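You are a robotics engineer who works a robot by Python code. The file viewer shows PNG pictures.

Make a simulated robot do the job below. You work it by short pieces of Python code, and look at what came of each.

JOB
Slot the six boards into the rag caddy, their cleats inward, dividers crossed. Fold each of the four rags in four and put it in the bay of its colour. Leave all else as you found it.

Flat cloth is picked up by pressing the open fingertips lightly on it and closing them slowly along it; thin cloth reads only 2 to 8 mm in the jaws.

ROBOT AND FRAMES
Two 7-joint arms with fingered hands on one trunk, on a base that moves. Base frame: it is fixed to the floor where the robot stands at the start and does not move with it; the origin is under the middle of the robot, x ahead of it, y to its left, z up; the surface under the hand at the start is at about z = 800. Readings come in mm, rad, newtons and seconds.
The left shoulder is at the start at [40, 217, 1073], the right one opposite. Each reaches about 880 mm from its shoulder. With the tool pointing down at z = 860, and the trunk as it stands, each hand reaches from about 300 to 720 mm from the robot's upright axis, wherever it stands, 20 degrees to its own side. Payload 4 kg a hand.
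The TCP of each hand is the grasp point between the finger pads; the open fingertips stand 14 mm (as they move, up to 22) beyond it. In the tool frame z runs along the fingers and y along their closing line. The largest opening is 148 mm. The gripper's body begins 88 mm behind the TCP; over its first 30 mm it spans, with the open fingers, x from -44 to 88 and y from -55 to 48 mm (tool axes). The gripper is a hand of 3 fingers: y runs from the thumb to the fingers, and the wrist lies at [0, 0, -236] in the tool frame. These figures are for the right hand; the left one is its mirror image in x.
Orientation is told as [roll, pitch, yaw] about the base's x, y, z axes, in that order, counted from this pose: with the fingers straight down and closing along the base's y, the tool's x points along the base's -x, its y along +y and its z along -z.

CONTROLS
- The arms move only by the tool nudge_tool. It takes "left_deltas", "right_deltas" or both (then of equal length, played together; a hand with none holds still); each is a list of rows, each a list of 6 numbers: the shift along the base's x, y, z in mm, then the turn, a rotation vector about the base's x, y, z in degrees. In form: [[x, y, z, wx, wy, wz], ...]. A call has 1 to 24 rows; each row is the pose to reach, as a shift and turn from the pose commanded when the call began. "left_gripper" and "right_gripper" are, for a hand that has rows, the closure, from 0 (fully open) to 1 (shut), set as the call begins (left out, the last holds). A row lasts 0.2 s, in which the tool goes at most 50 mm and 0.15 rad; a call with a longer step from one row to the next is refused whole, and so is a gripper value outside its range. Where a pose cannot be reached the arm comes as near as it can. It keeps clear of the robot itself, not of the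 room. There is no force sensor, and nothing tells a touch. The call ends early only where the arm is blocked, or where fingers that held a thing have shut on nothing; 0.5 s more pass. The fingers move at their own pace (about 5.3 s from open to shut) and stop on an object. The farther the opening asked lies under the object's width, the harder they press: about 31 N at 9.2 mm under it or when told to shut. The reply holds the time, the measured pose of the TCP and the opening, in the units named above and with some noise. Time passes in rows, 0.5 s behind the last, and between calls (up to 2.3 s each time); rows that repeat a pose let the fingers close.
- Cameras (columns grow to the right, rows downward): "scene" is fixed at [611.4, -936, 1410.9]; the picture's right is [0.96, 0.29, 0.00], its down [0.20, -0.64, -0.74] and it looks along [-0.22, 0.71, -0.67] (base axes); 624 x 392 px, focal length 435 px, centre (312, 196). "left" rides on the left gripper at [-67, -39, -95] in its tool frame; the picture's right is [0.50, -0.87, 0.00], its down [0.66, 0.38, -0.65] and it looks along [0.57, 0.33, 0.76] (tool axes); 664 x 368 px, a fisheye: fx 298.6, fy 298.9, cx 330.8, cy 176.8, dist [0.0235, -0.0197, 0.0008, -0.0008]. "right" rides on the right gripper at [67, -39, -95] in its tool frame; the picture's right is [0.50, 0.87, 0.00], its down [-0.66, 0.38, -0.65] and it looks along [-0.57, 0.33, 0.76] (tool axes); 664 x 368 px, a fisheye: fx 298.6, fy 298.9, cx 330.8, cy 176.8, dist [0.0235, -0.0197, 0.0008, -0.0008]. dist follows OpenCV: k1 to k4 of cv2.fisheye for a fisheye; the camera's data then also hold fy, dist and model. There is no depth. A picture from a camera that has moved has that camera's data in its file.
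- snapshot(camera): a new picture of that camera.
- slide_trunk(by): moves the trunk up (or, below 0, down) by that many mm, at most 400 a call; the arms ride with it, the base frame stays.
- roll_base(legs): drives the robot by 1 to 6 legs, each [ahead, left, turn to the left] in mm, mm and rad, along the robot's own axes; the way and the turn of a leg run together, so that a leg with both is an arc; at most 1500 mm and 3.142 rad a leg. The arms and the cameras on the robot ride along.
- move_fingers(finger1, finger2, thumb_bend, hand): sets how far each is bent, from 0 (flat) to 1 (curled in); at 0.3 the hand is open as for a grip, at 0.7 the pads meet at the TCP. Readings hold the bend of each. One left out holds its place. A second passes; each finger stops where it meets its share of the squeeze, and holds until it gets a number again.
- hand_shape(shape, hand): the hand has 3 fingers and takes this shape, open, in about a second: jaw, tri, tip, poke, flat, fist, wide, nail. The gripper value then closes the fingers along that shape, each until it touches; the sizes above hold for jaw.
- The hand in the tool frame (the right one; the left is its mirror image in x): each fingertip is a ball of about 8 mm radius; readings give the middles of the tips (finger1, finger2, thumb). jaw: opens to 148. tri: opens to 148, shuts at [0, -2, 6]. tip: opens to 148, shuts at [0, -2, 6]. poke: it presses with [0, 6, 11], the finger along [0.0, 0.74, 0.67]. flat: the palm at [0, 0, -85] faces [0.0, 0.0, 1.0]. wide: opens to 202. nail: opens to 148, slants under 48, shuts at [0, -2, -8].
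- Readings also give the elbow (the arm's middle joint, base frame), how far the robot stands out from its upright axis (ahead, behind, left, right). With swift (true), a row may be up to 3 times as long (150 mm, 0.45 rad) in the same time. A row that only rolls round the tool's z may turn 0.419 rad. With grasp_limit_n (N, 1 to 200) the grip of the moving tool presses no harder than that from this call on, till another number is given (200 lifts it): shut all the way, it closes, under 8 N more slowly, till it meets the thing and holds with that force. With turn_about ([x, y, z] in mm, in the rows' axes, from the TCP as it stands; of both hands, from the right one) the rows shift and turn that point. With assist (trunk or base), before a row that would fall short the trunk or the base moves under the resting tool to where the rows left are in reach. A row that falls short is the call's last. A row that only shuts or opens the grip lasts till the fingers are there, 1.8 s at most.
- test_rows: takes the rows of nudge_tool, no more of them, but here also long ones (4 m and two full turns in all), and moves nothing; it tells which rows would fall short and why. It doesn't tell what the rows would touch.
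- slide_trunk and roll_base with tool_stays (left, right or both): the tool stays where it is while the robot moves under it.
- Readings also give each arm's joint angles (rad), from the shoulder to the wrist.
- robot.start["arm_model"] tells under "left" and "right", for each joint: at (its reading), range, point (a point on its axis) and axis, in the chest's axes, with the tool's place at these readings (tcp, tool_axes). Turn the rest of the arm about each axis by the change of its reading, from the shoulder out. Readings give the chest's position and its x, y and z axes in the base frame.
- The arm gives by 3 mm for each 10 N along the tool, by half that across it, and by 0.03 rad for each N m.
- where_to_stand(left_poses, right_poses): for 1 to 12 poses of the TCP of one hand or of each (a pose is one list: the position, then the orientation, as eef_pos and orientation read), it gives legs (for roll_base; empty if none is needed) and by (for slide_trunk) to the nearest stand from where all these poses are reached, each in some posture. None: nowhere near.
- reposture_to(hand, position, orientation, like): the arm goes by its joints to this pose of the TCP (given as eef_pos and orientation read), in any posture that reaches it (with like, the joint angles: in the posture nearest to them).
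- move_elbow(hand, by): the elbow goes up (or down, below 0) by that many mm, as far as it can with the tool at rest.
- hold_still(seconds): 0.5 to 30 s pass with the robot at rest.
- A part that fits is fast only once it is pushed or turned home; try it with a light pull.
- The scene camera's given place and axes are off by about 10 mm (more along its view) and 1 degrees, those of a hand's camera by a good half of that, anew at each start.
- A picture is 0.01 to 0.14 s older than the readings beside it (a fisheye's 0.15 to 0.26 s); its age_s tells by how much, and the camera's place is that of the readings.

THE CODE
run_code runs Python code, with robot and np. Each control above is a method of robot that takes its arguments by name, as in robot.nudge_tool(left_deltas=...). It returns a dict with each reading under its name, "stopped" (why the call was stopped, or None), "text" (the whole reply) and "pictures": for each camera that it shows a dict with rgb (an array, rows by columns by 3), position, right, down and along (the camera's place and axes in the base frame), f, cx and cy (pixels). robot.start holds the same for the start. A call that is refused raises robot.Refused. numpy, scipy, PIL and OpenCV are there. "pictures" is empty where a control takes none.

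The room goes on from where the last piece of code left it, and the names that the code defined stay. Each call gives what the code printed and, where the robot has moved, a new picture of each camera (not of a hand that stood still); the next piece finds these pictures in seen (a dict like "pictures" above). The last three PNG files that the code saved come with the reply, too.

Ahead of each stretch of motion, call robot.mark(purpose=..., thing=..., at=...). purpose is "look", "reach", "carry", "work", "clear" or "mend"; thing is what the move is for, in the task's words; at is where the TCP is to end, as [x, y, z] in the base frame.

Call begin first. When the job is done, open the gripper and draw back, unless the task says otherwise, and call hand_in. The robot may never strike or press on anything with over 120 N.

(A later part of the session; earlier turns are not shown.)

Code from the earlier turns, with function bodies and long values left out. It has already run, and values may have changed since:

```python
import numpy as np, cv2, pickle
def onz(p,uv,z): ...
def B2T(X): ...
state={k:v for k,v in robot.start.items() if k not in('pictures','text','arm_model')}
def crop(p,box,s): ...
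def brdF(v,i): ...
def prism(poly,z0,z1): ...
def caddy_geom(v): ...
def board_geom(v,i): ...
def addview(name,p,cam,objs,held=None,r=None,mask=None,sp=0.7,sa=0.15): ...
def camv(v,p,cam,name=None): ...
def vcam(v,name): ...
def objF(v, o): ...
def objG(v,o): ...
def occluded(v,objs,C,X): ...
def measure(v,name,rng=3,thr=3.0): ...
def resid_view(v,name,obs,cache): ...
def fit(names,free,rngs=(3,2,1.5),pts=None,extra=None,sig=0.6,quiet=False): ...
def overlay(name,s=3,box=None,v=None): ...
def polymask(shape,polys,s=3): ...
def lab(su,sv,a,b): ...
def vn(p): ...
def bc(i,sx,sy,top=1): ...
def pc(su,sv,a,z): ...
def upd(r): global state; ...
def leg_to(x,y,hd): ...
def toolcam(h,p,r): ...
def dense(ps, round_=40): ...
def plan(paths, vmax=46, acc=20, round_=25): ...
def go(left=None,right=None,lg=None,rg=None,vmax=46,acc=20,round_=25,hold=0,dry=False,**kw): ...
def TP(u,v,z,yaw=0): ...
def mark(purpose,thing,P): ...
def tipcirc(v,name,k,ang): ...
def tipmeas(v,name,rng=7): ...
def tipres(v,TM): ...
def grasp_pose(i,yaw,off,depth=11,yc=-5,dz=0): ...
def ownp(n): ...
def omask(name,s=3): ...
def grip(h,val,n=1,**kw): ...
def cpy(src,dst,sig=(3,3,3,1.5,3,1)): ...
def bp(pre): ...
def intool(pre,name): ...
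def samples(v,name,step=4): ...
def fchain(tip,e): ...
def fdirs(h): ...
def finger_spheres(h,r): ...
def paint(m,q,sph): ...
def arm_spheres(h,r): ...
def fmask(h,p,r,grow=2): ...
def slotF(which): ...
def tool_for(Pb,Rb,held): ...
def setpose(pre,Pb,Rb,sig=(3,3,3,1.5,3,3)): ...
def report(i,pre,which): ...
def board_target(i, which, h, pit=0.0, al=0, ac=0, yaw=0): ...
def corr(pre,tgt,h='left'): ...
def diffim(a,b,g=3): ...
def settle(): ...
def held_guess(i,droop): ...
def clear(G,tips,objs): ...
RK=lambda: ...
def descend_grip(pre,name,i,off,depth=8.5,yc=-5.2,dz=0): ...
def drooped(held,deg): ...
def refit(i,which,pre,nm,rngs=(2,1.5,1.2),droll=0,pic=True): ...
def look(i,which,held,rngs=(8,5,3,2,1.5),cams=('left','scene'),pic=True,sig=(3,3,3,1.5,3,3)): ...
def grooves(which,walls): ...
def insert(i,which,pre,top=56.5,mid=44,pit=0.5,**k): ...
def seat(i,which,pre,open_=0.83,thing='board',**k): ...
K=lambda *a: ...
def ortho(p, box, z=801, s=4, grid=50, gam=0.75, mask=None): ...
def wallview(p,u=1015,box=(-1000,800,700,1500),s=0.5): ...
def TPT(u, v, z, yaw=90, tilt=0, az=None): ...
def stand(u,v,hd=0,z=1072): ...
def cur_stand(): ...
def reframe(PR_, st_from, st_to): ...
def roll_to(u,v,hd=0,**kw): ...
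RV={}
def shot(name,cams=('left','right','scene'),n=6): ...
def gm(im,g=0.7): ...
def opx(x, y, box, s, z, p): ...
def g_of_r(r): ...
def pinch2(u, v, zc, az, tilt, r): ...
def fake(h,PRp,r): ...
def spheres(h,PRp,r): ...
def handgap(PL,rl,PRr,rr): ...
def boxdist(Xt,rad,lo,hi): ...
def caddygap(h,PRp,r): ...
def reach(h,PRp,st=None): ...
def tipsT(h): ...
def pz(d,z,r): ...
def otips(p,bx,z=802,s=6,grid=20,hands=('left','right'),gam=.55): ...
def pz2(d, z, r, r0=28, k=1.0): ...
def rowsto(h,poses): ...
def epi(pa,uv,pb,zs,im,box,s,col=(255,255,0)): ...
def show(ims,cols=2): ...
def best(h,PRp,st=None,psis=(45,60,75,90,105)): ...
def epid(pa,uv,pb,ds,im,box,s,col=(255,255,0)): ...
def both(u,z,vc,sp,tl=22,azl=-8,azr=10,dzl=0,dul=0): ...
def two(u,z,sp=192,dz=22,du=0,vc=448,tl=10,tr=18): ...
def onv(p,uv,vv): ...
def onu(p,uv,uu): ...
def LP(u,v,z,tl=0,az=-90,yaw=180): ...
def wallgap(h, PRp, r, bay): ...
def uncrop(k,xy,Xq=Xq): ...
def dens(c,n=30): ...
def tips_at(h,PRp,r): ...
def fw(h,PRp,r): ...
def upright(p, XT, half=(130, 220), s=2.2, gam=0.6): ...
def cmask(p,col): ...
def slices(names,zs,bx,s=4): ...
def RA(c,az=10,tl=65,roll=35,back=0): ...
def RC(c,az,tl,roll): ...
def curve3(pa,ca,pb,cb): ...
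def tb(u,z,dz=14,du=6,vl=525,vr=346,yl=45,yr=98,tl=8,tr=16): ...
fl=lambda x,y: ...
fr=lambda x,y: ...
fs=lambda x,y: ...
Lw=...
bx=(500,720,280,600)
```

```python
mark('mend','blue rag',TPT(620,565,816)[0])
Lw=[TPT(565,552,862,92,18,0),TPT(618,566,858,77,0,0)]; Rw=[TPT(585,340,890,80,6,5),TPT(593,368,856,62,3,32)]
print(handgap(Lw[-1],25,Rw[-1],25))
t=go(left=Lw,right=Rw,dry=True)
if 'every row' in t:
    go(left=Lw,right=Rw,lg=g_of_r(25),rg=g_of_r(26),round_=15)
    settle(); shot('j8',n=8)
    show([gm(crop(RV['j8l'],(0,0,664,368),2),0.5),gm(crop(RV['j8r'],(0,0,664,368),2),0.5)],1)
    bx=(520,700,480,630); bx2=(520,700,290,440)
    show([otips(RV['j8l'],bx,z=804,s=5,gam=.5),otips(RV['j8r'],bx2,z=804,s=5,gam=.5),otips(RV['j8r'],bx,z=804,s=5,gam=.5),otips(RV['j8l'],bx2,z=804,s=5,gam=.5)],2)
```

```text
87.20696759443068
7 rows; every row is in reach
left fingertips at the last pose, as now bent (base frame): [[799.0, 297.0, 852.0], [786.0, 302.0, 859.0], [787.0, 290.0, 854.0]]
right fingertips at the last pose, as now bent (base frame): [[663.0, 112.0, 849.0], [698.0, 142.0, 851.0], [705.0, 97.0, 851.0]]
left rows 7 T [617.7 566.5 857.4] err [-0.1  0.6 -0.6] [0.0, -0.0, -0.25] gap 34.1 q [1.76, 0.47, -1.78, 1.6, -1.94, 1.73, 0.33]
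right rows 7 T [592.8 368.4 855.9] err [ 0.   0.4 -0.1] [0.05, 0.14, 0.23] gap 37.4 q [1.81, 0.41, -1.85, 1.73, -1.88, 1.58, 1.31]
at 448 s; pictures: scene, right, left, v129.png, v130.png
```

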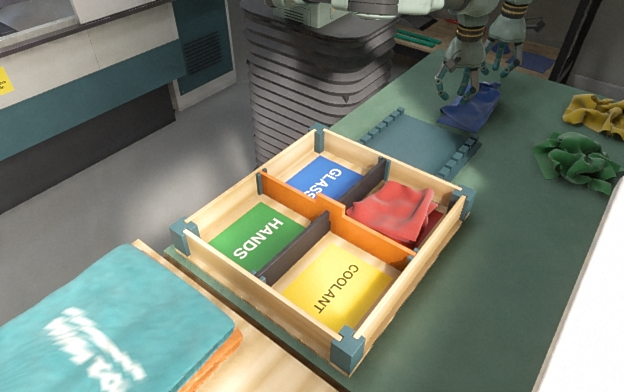

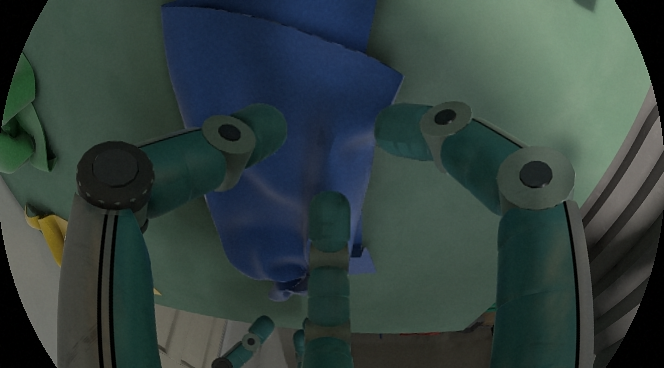

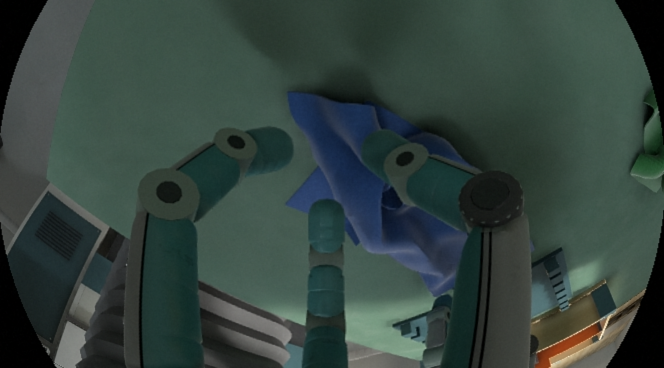

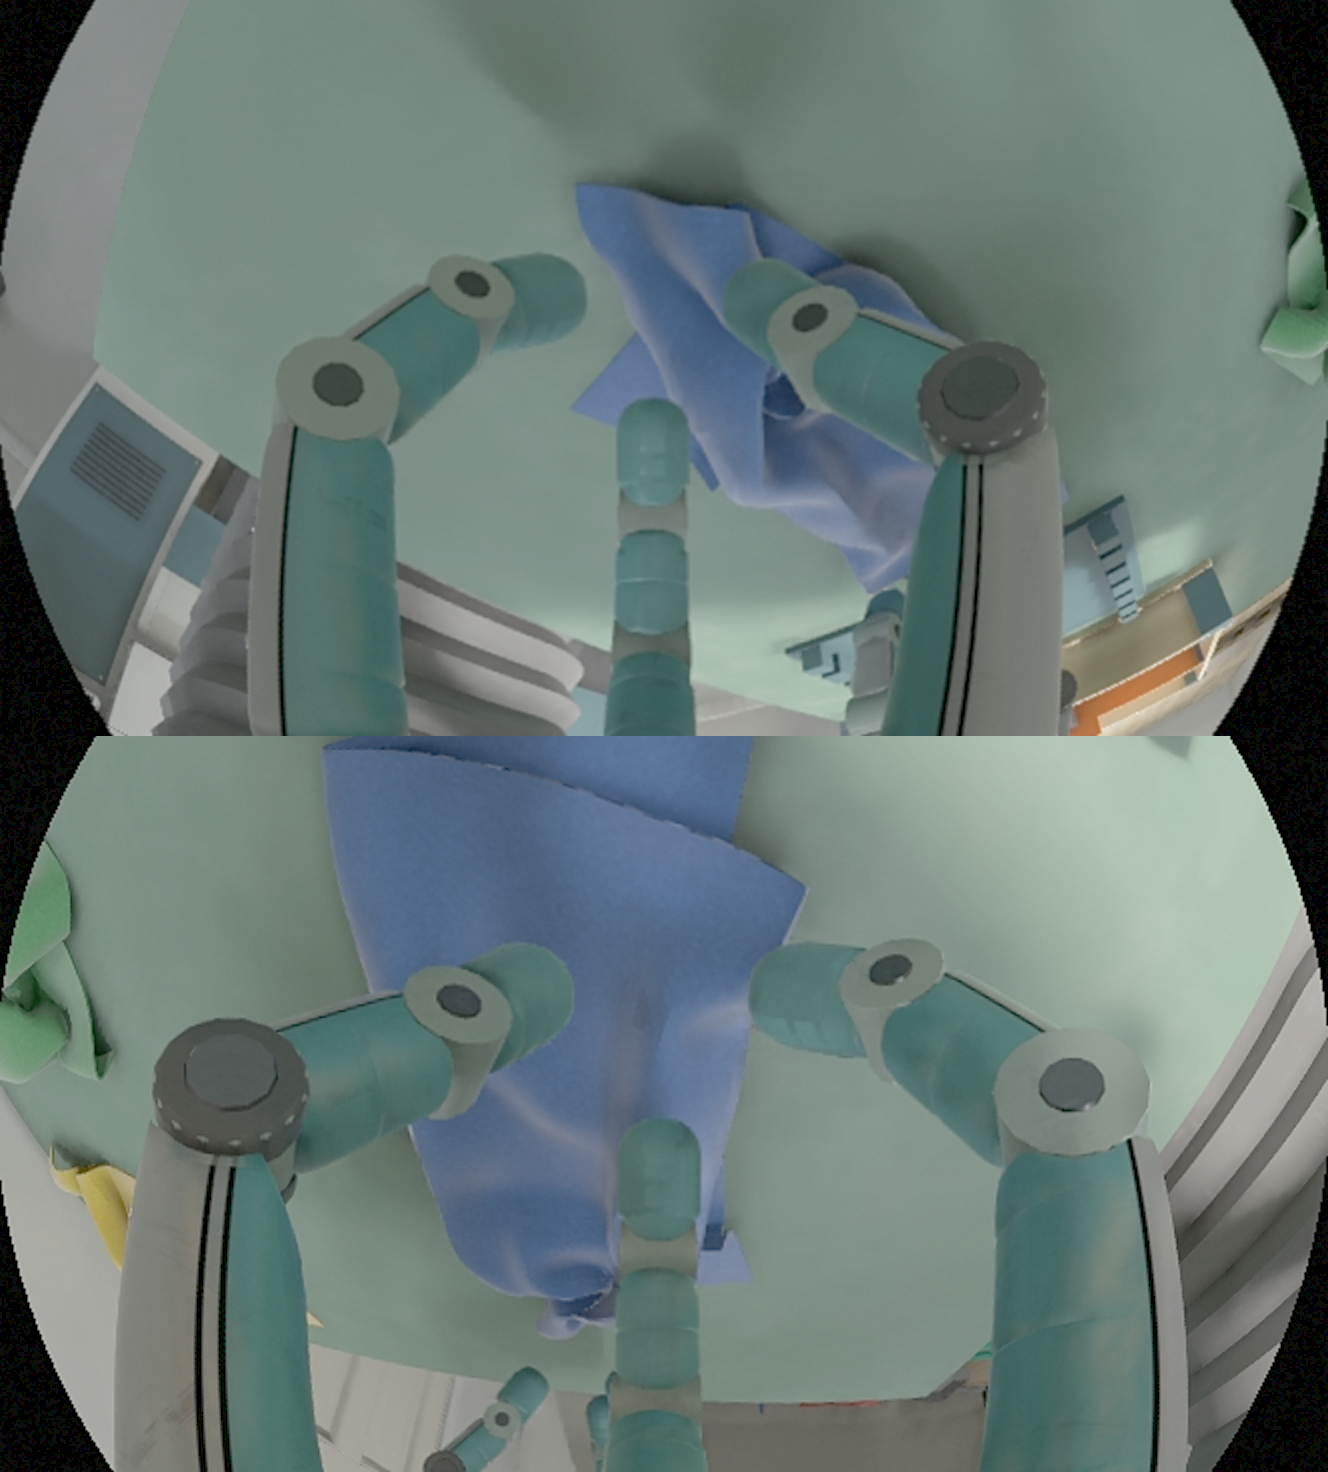

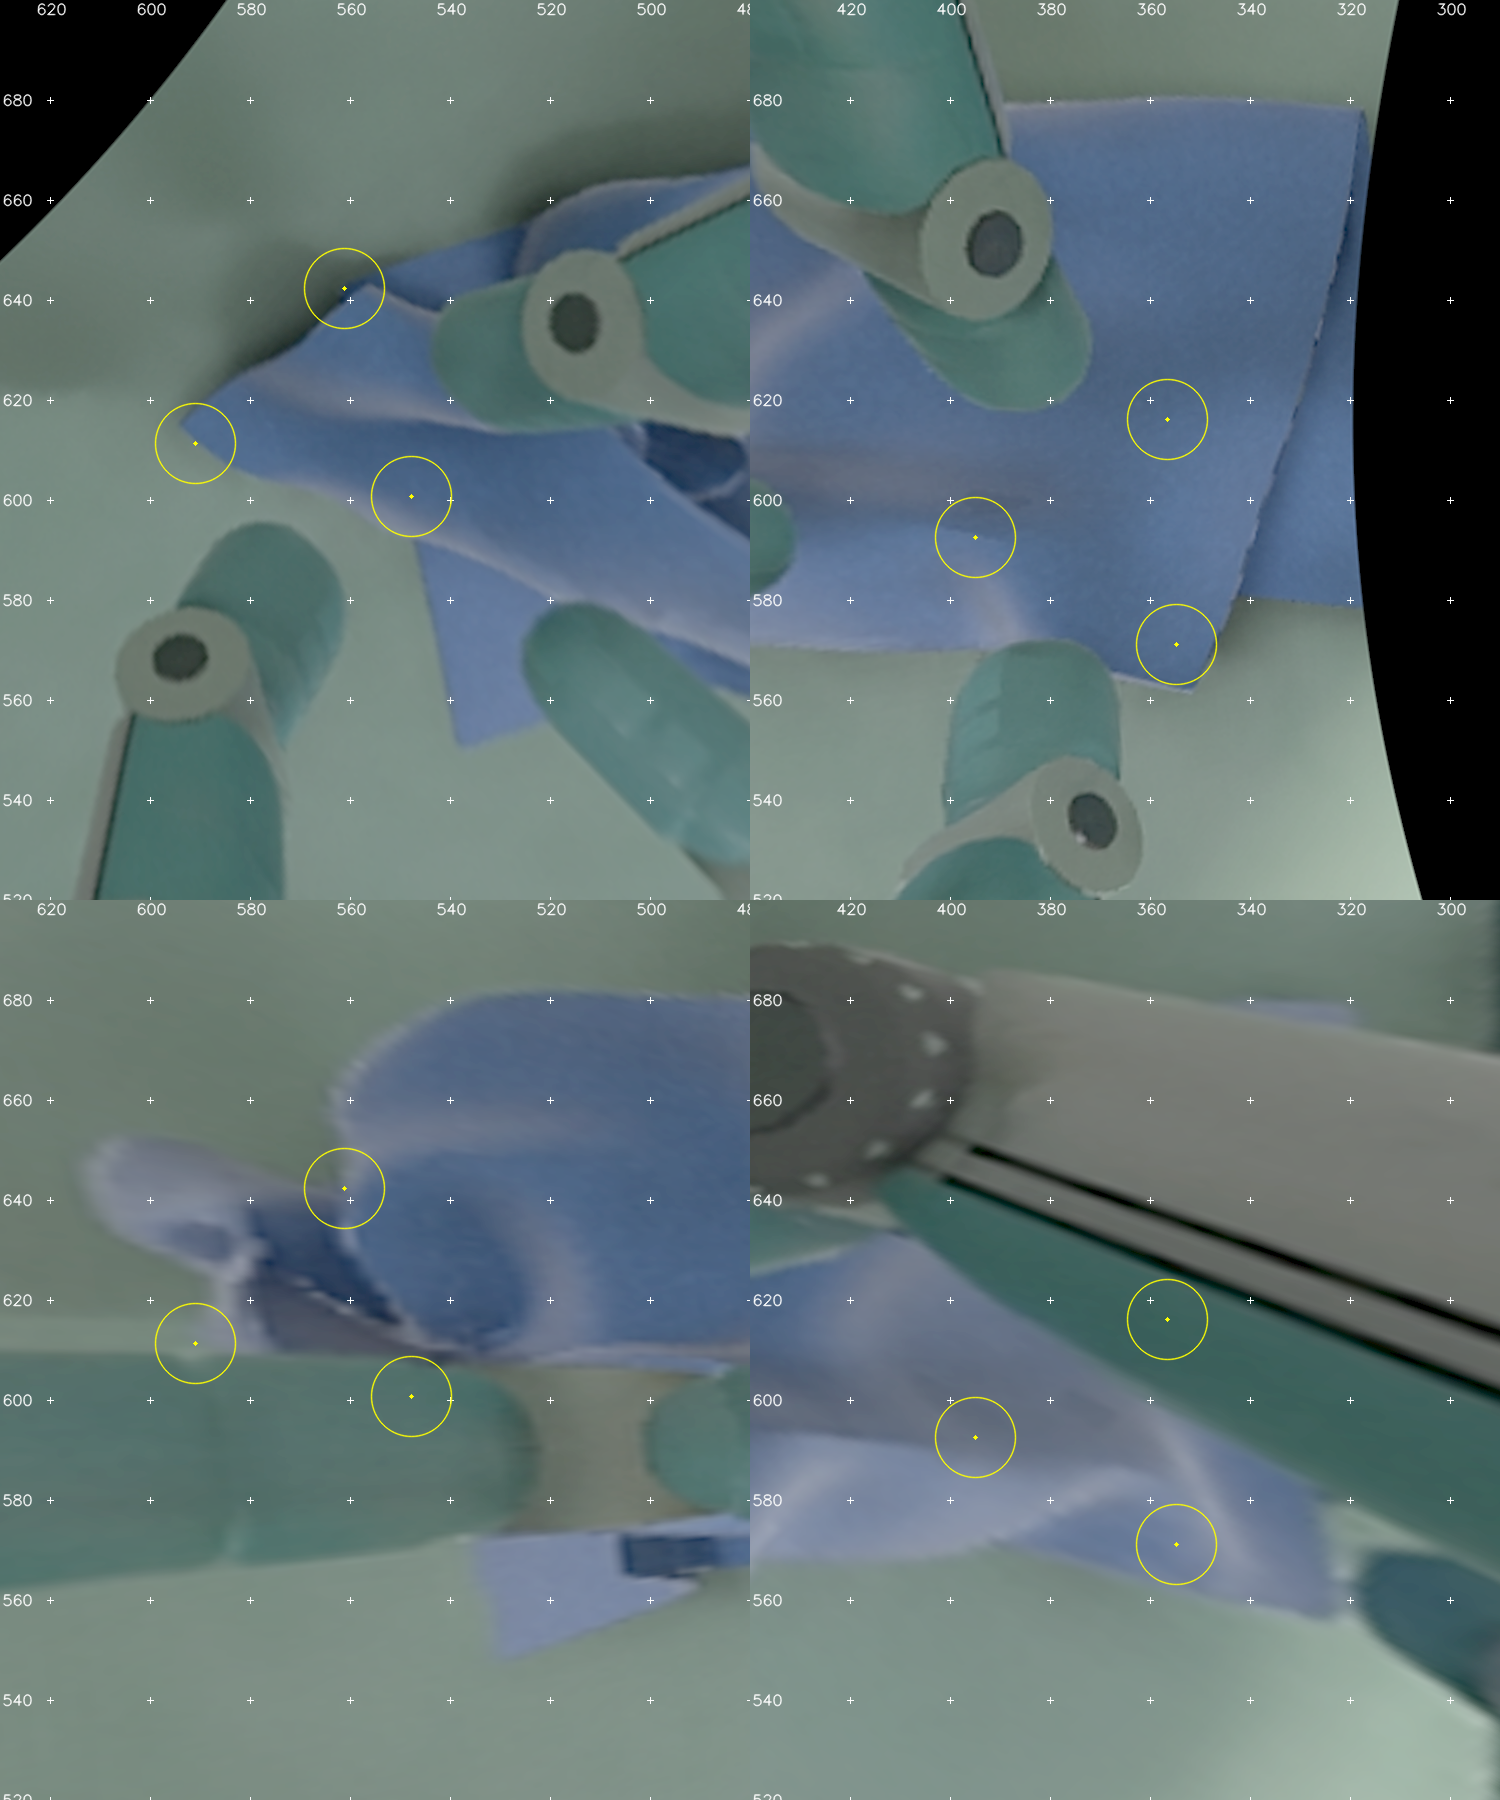

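```python
go(left=[TPT(617,564,830,74,4,-16),TPT(617,564,816,74,4,-16)],right=[TPT(594,368,830,62,3,32),TPT(594,368,816.6,62,3,32)],lg=g_of_r(23),vmax=14,acc=6,round_=5)
shot('j9',cams=('left','right'),n=3); print(tipsT('left'),tipsT('right'))
for h in ('left','right'):
    upd(robot.move_fingers(finger1=0.72,finger2=0.72,thumb_bend=0.72,hand=h)); print(state[h+'_fingertips'],state[h+'_finger_gap'])
shot('k1',cams=('left','right'),n=3); print(state['left_fingertips'],state['right_fingertips'])
show([gm(crop(RV[k],(220,60,460,270),3.8),0.45) for k in ('j9l','j9r','k1l','k1r')],2)
```

```text
left rows 5 T [616.7 563.5 818.3] err [-0.4 -0.3  2.3] [-0.14, 0.1, 0.06] gap 30.0 q [1.68, 0.49, -1.78, 1.68, -2.03, 1.62, 0.4]
right rows 5 T [593.1 367.8 818.1] err [-0.9  0.1  1.5] [0.09, 0.18, 0.23] gap 36.7 q [1.74, 0.4, -1.87, 1.72, -1.93, 1.52, 1.34]
[[611.2 586.1 811.7]
 [600.5 547.1 811.7]
 [639.3 557.5 814.4]] [[571.9 353.  811.7]
 [592.5 394.1 813. ]
 [616.1 355.7 812.8]]
[[-7.0, 3.6, 4.5], [10.1, 6.4, 6.3], [0.2, -7.3, 5.0]] 0.0
[[12.2, 6.0, 7.3], [-6.9, 4.8, 4.8], [-0.1, -6.6, 5.0]] 2.4
[[-7.0, 3.6, 4.5], [10.1, 6.4, 6.3], [-0.1, -6.8, 5.9]] [[12.2, 6.0, 7.3], [-6.9, 4.8, 4.8], [-0.1, -6.6, 5.0]]
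at 452 s; pictures: scene, right, left, v131.png
```

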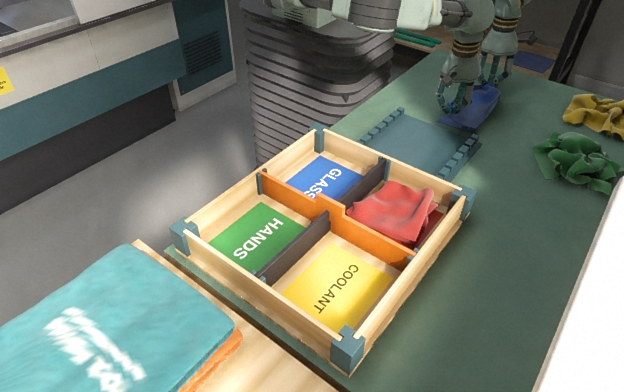

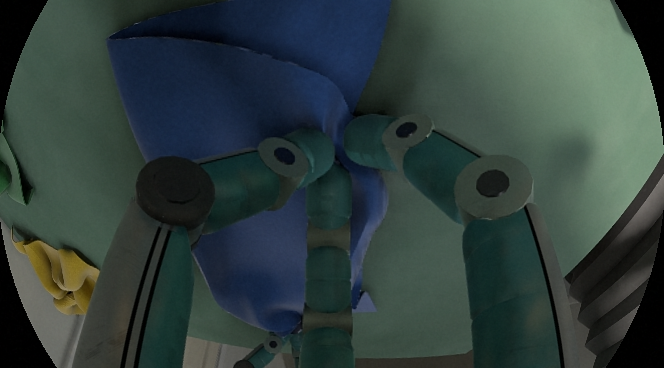

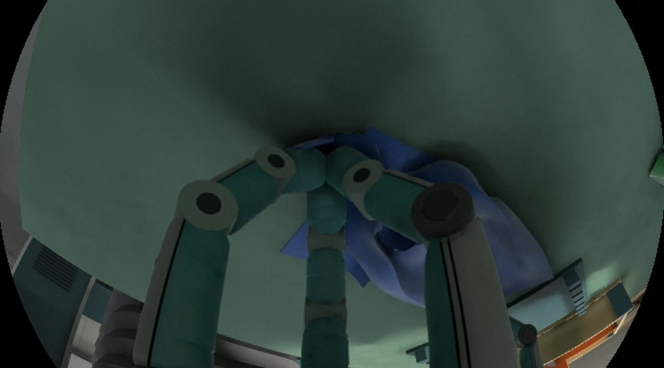

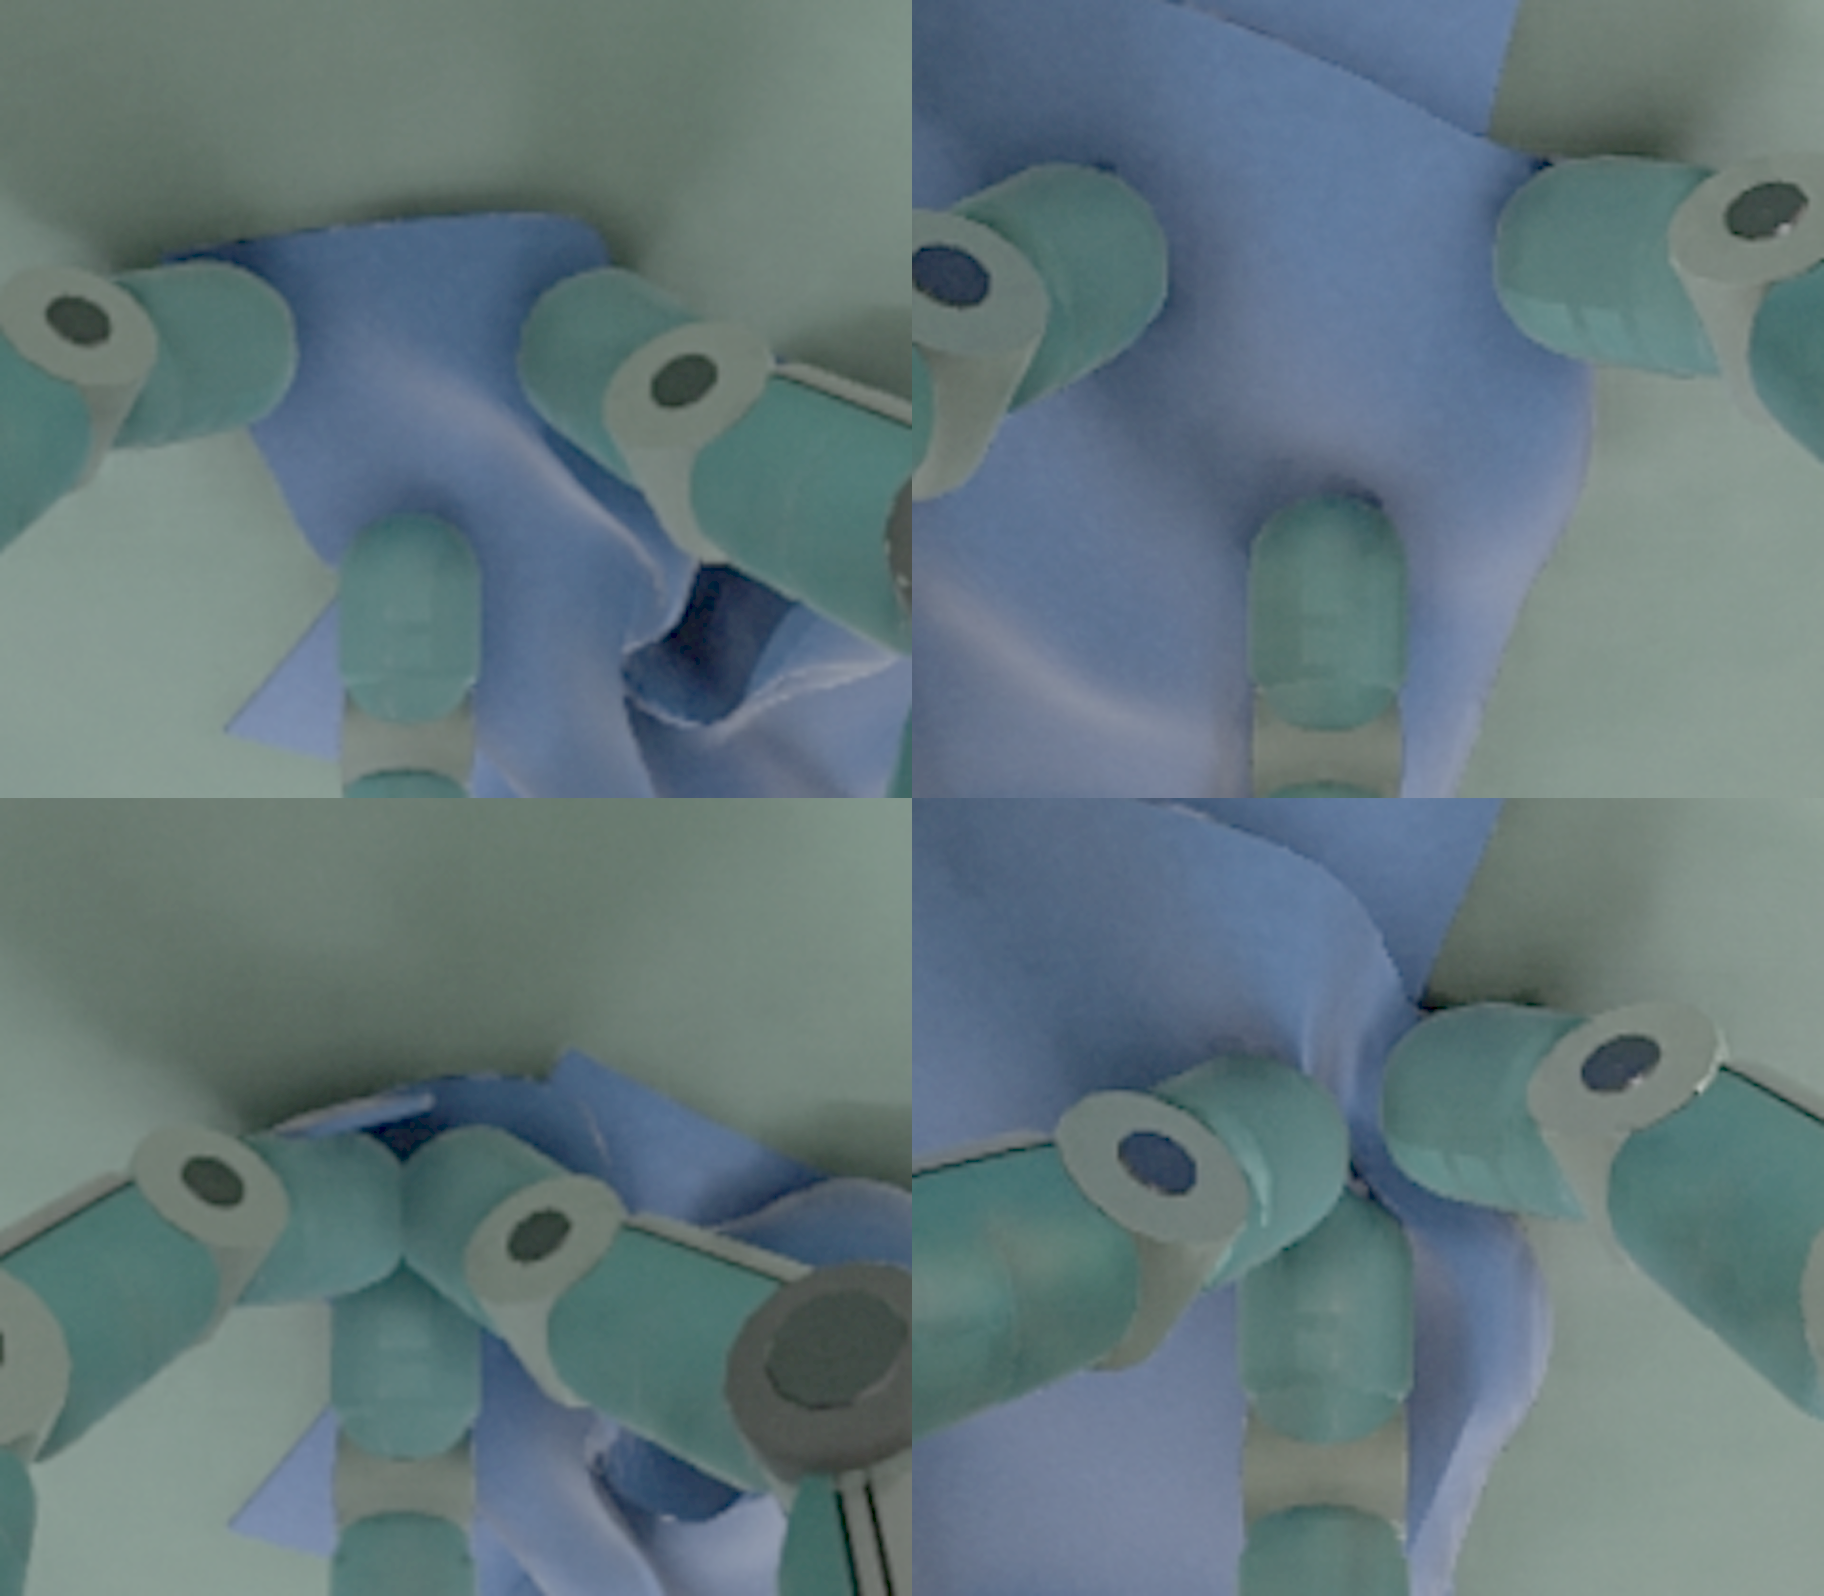

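```python
rows=[[0,0,z_,0,0,0] for z_ in (5,14,25,35)]
upd(robot.nudge_tool(left_deltas=rows,right_deltas=rows))
shot('k2',n=4); print(state['left_fingertips'],state['right_fingertips'])
show([gm(crop(RV[k],(180,20,500,300),3),0.45) for k in ('k2l','k2r')],2)
show([gm(crop(RV['k2s'],(420,50,540,150),9),0.55)],1)
```

```text
[[-5.6, 4.2, 3.9], [8.1, 6.4, 6.5], [0.5, -8.4, 5.5]] [[11.1, 5.9, 7.1], [-6.9, 4.8, 4.8], [-0.1, -6.6, 5.0]]
scaled 0.99
at 453 s; pictures: scene, right, left, v132.png, v133.png
```

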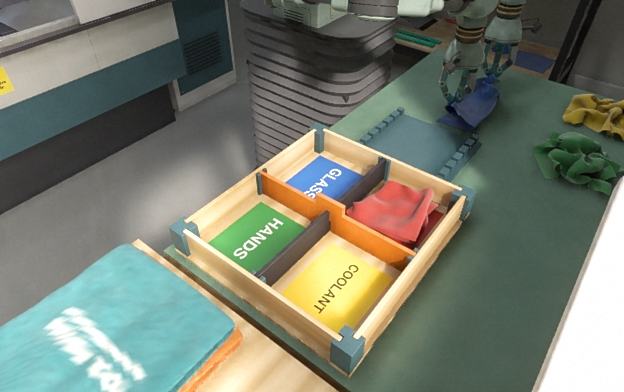

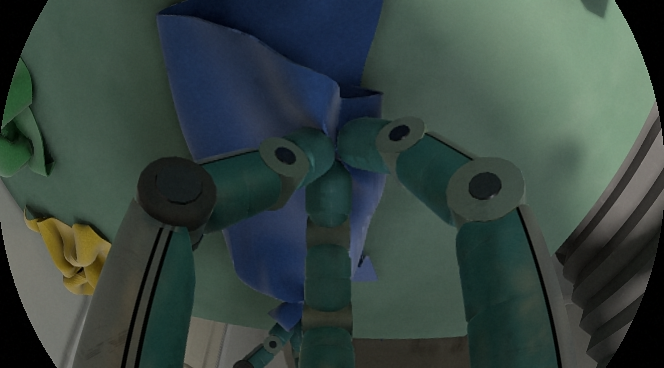

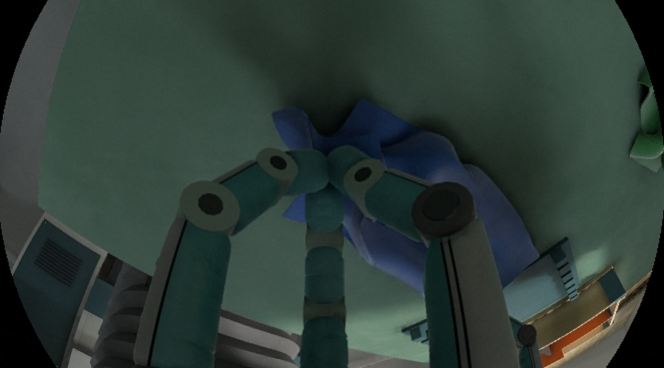

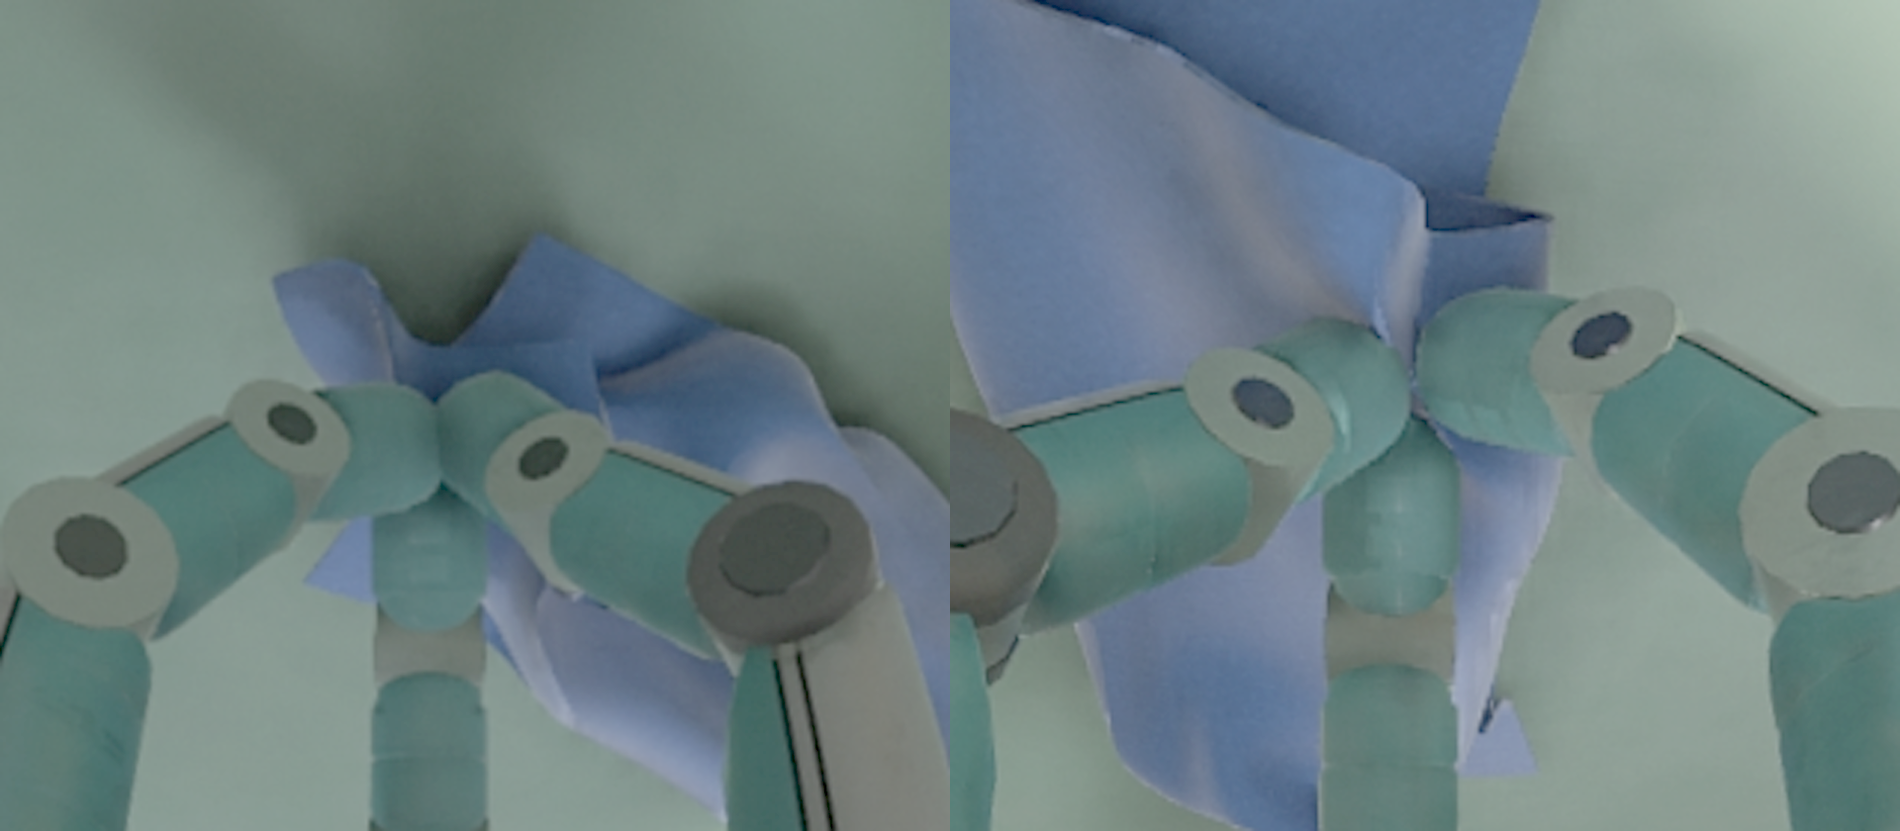

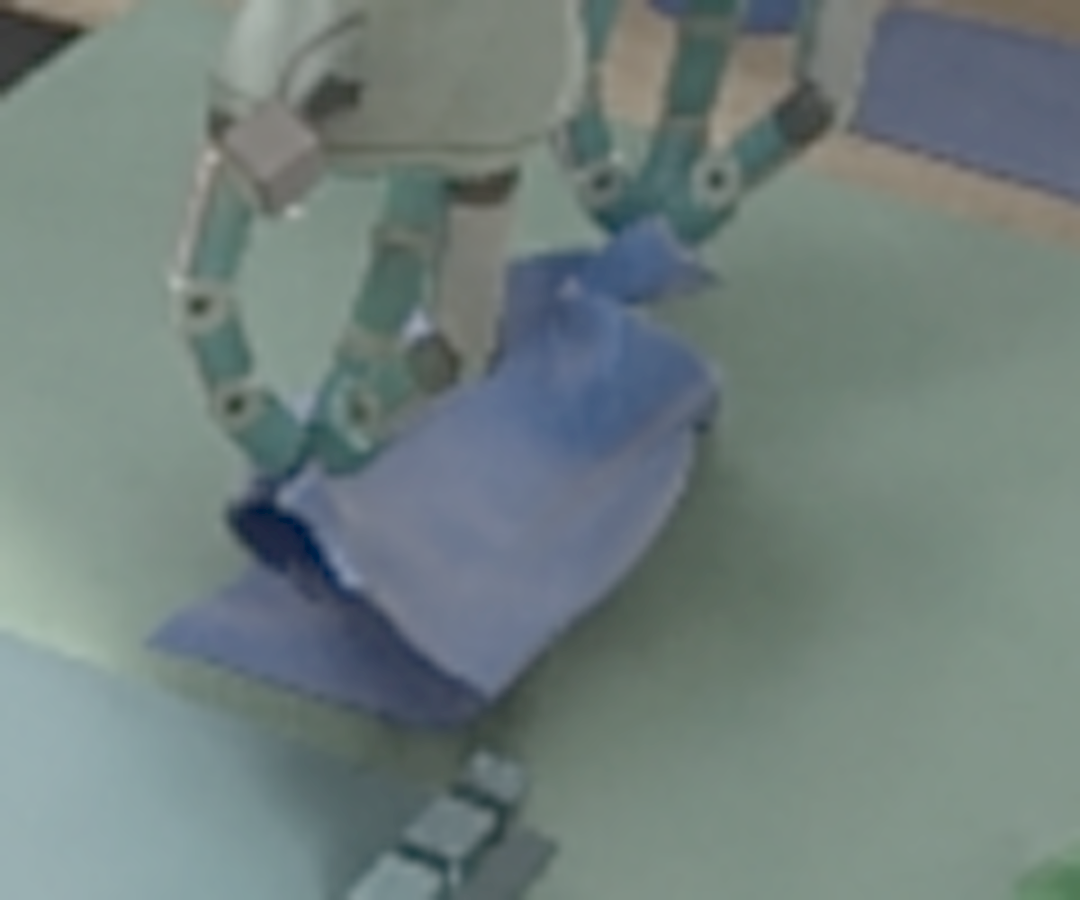

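```python
def tb(u,z,dz=0,du=0,vl=556,vr=348,yl=98,yr=78,tl=4,tr=4,az=0): return TPT(u+du,vl,z+dz,yl,tl,az),TPT(u,vr,z,yr,tr,az)
W=[tb(600,930,du=10,vl=560,vr=356,yl=86,yr=70),tb(560,1020,tl=6,tr=6),tb(505,1042,tl=8,tr=8)]
Lw=[w[0] for w in W]; Rw=[w[1] for w in W]
t=go(left=Lw,right=Rw,dry=True)
if 'every row' in t:
    mark('mend','blue rag',Rw[-1][0])
    go(left=Lw,right=Rw,vmax=26,acc=7,round_=40)
    settle(); shot('k3',n=1); print(state['left_fingertips'],state['right_fingertips'])
    show([gm(crop(RV['k3l'],(0,0,664,368),2),0.5),gm(crop(RV['k3r'],(0,0,664,368),2),0.5)],1)
    show([gm(crop(RV['k3s'],(360,0,540,150),6),0.6)],1)
```

```text
7 rows; every row is in reach
left fingertips at the last pose, as now bent (base frame): [[675.0, 331.0, 1038.0], [670.0, 318.0, 1036.0], [686.0, 322.0, 1037.0]]
right fingertips at the last pose, as now bent (base frame): [[589.0, 125.0, 1034.0], [601.0, 139.0, 1036.0], [606.0, 127.0, 1038.0]]
left rows 13 T [ 504.8  556.4 1041.8] err [-0.1  0.4 -0.2] [0.25, 0.19, 0.02] gap 0.0 q [2.11, 0.55, -1.56, 1.97, -1.84, 2.01, 0.9]
right rows 13 T [ 505.5  347.9 1041.9] err [ 0.5 -0.3 -0.1] [0.14, 0.3, -0.15] gap 1.9 q [2.22, 0.5, -1.7, 1.96, -1.7, 1.84, 1.05]
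[[-5.6, 4.2, 3.9], [8.1, 6.4, 6.5], [0.5, -8.4, 5.5]] [[11.1, 5.9, 7.1], [-6.9, 4.8, 4.8], [-0.1, -6.6, 5.0]]
at 457 s; pictures: scene, right, left, v134.png, v135.png
```

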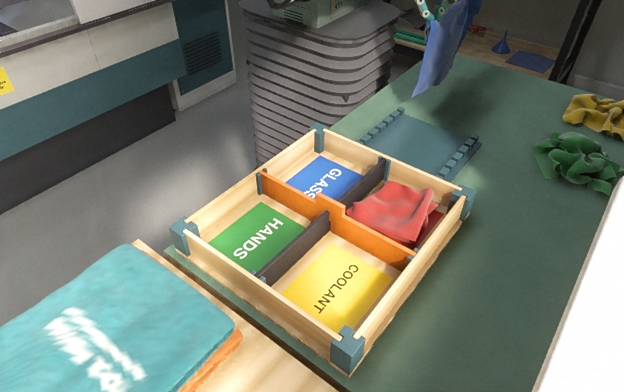

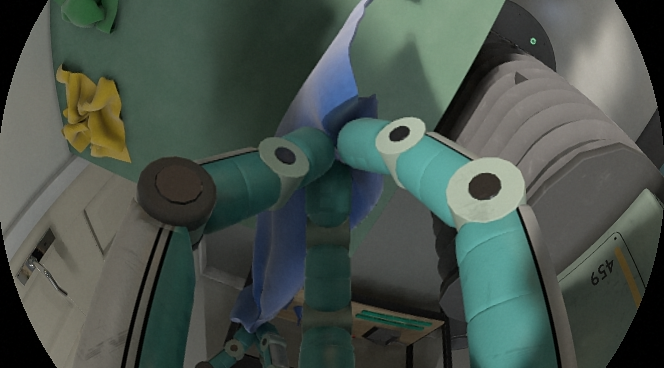

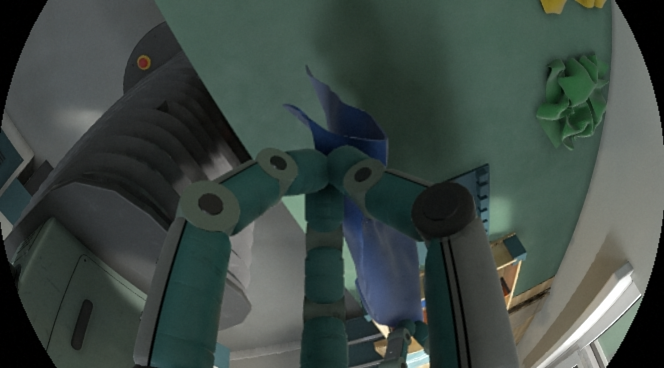

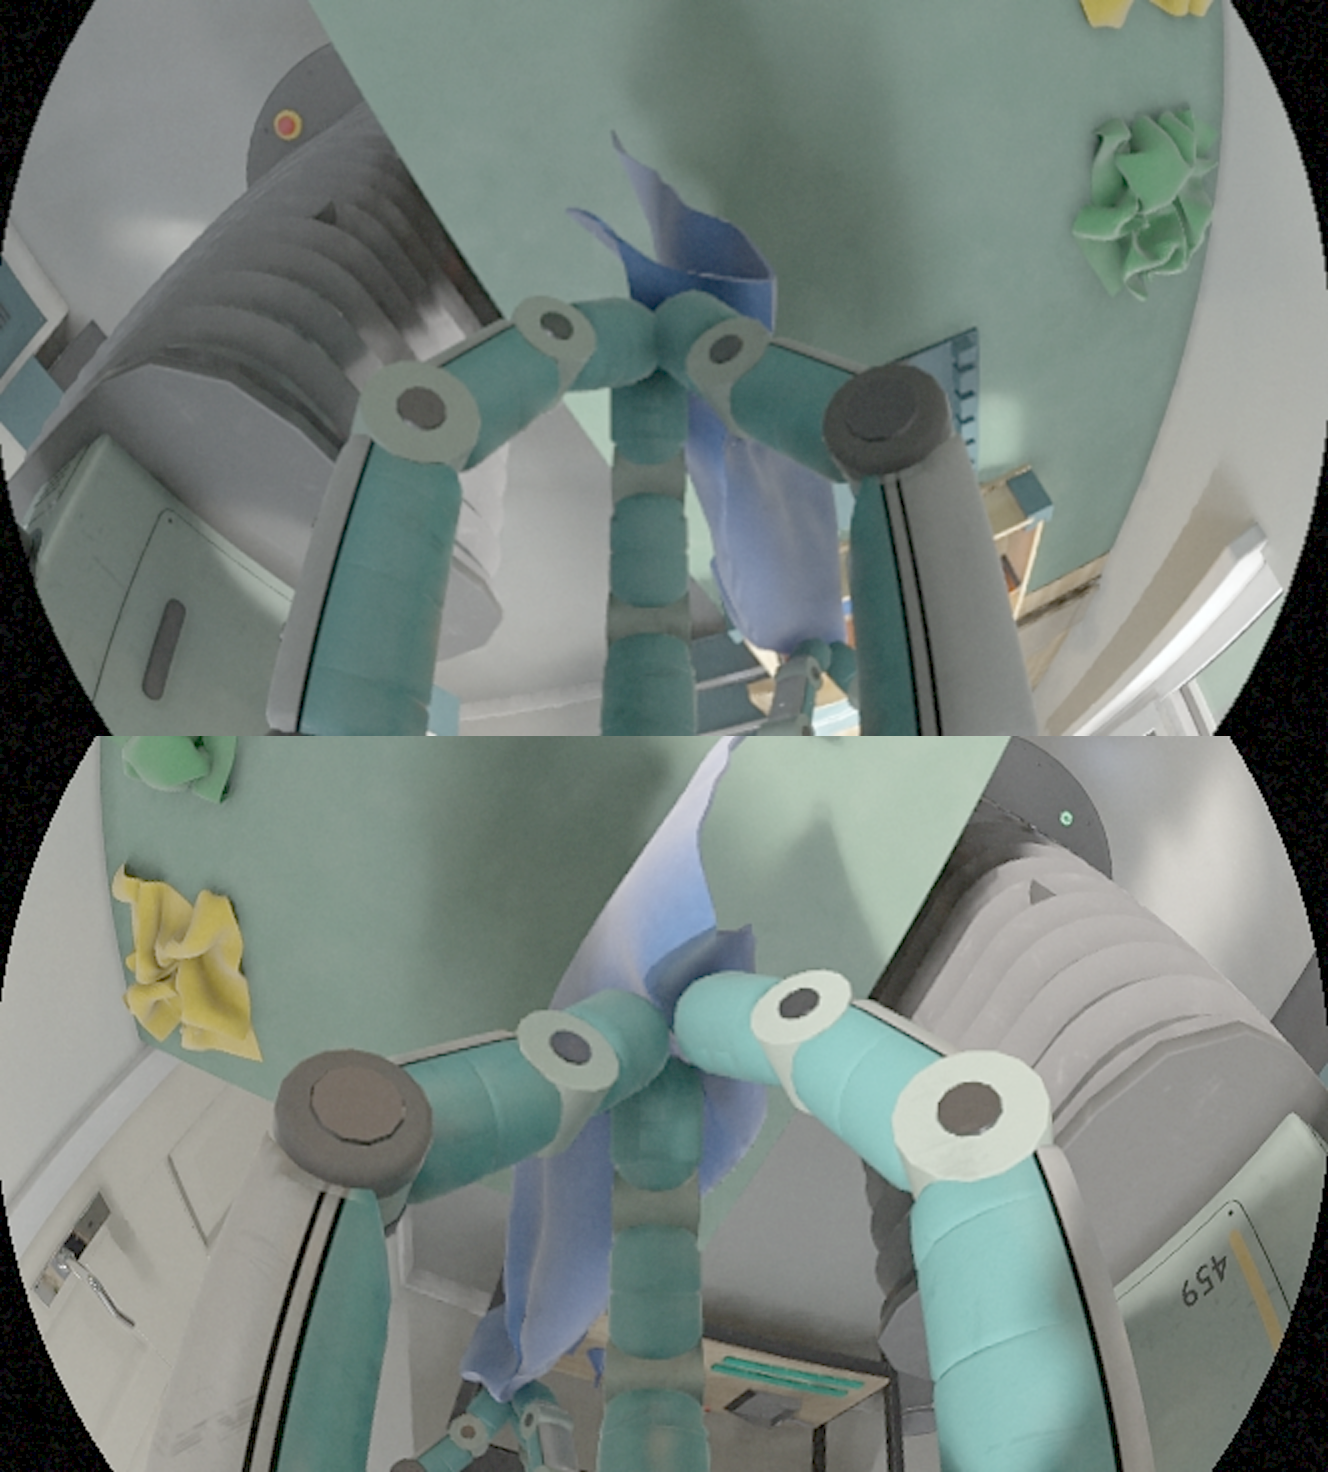

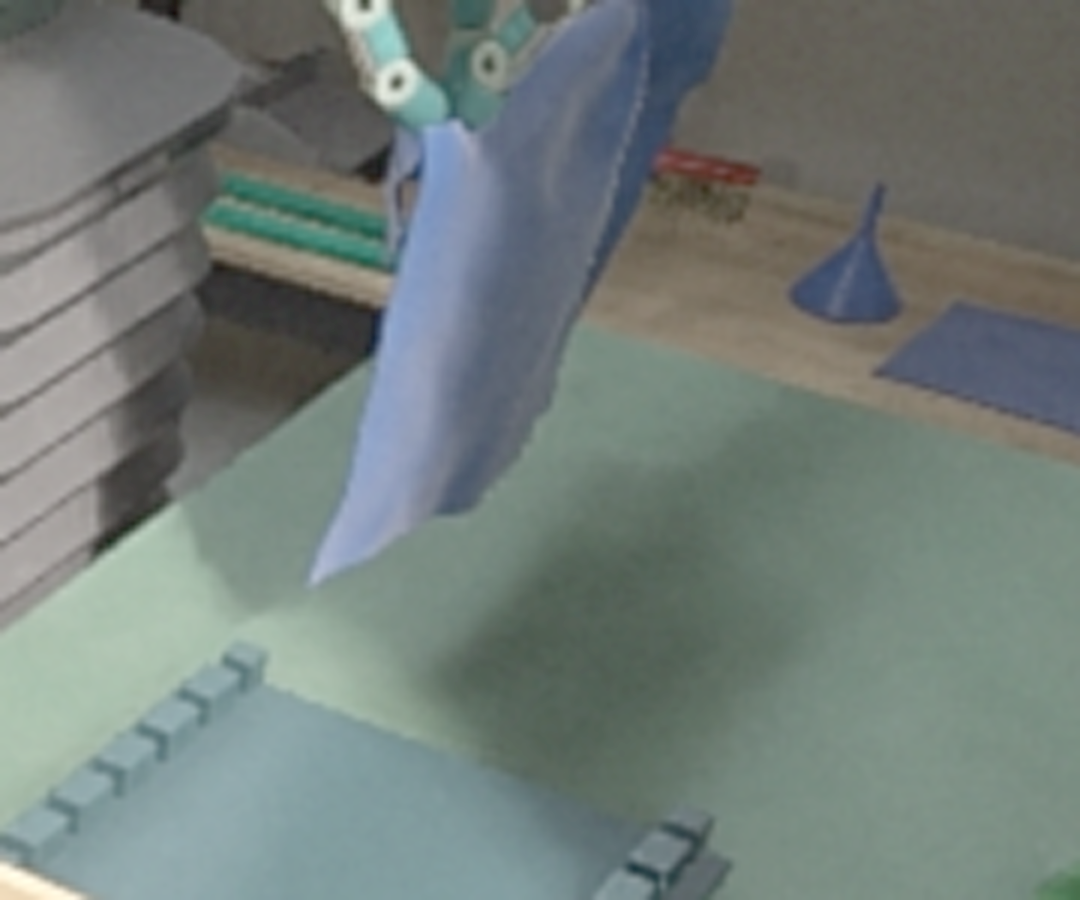

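```python
for z in (815,830,845): print(z,B2T(onz(RV['k3s'],np.array([(360+312/6,585/6)]),z)).round(),B2T(onz(RV['k3l'],np.array([(613/2,131/2)]),z)).round())
W=[tb(506,1016,tl=8,tr=8),tb(528,992,tl=8,tr=8),tb(610,976,tl=8,tr=8),tb(718,898,tl=10,tr=10)]
Lw=[w[0] for w in W]; Rw=[w[1] for w in W]
t=go(left=Lw,right=Rw,dry=True)
if 'every row' in t:
    mark('work','blue rag',Rw[-1][0])
    go(left=Lw,right=Rw,vmax=24,acc=7,round_=25)
    settle(); shot('k4',n=3); print(state['right_fingertips'],state['left_fingertips'])
    show([gm(crop(RV['k4l'],(0,0,664,368),2),0.5),gm(crop(RV['k4r'],(0,0,664,368),2),0.5)],1)
    show([gm(crop(RV['k4s'],(410,30,560,150),8),0.6)],1)
    bx=(520,780,280,620); show([ortho(RV['k4'+c],bx,z=802,s=2.7,grid=20,gam=.55) for c in 'lrs'],2)
```

```text
815 [[482. 350. 815.]] [[501. 540. 815.]]
830 [[493. 325. 830.]] [[502. 544. 830.]]
845 [[504. 300. 845.]] [[503. 548. 845.]]
8 rows; every row is in reach
left fingertips at the last pose, as now bent (base frame): [[873.0, 250.0, 894.0], [868.0, 237.0, 892.0], [883.0, 242.0, 894.0]]
right fingertips at the last pose, as now bent (base frame): [[786.0, 45.0, 890.0], [798.0, 59.0, 893.0], [803.0, 47.0, 894.0]]
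left rows 14 T [718.3 555.4 898.2] err [ 0.1 -0.7  0.2] [-0.06, -0.52, -0.14] gap 0.0 q [1.78, 0.34, -1.75, 1.27, -2.02, 1.7, 0.53]
right rows 14 T [718.2 348.1 898.2] err [ 0.2 -0.   0.2] [0.18, -0.13, -0.05] gap 1.9 q [1.85, 0.3, -1.88, 1.26, -1.86, 1.59, 0.67]
[[11.1, 5.9, 7.1], [-6.9, 4.8, 4.8], [-0.1, -6.6, 5.0]] [[-5.6, 4.2, 3.9], [8.1, 6.4, 6.5], [0.5, -8.4, 5.5]]
at 460 s; pictures: scene, right, left, v136.png, v137.png, v138.png
```

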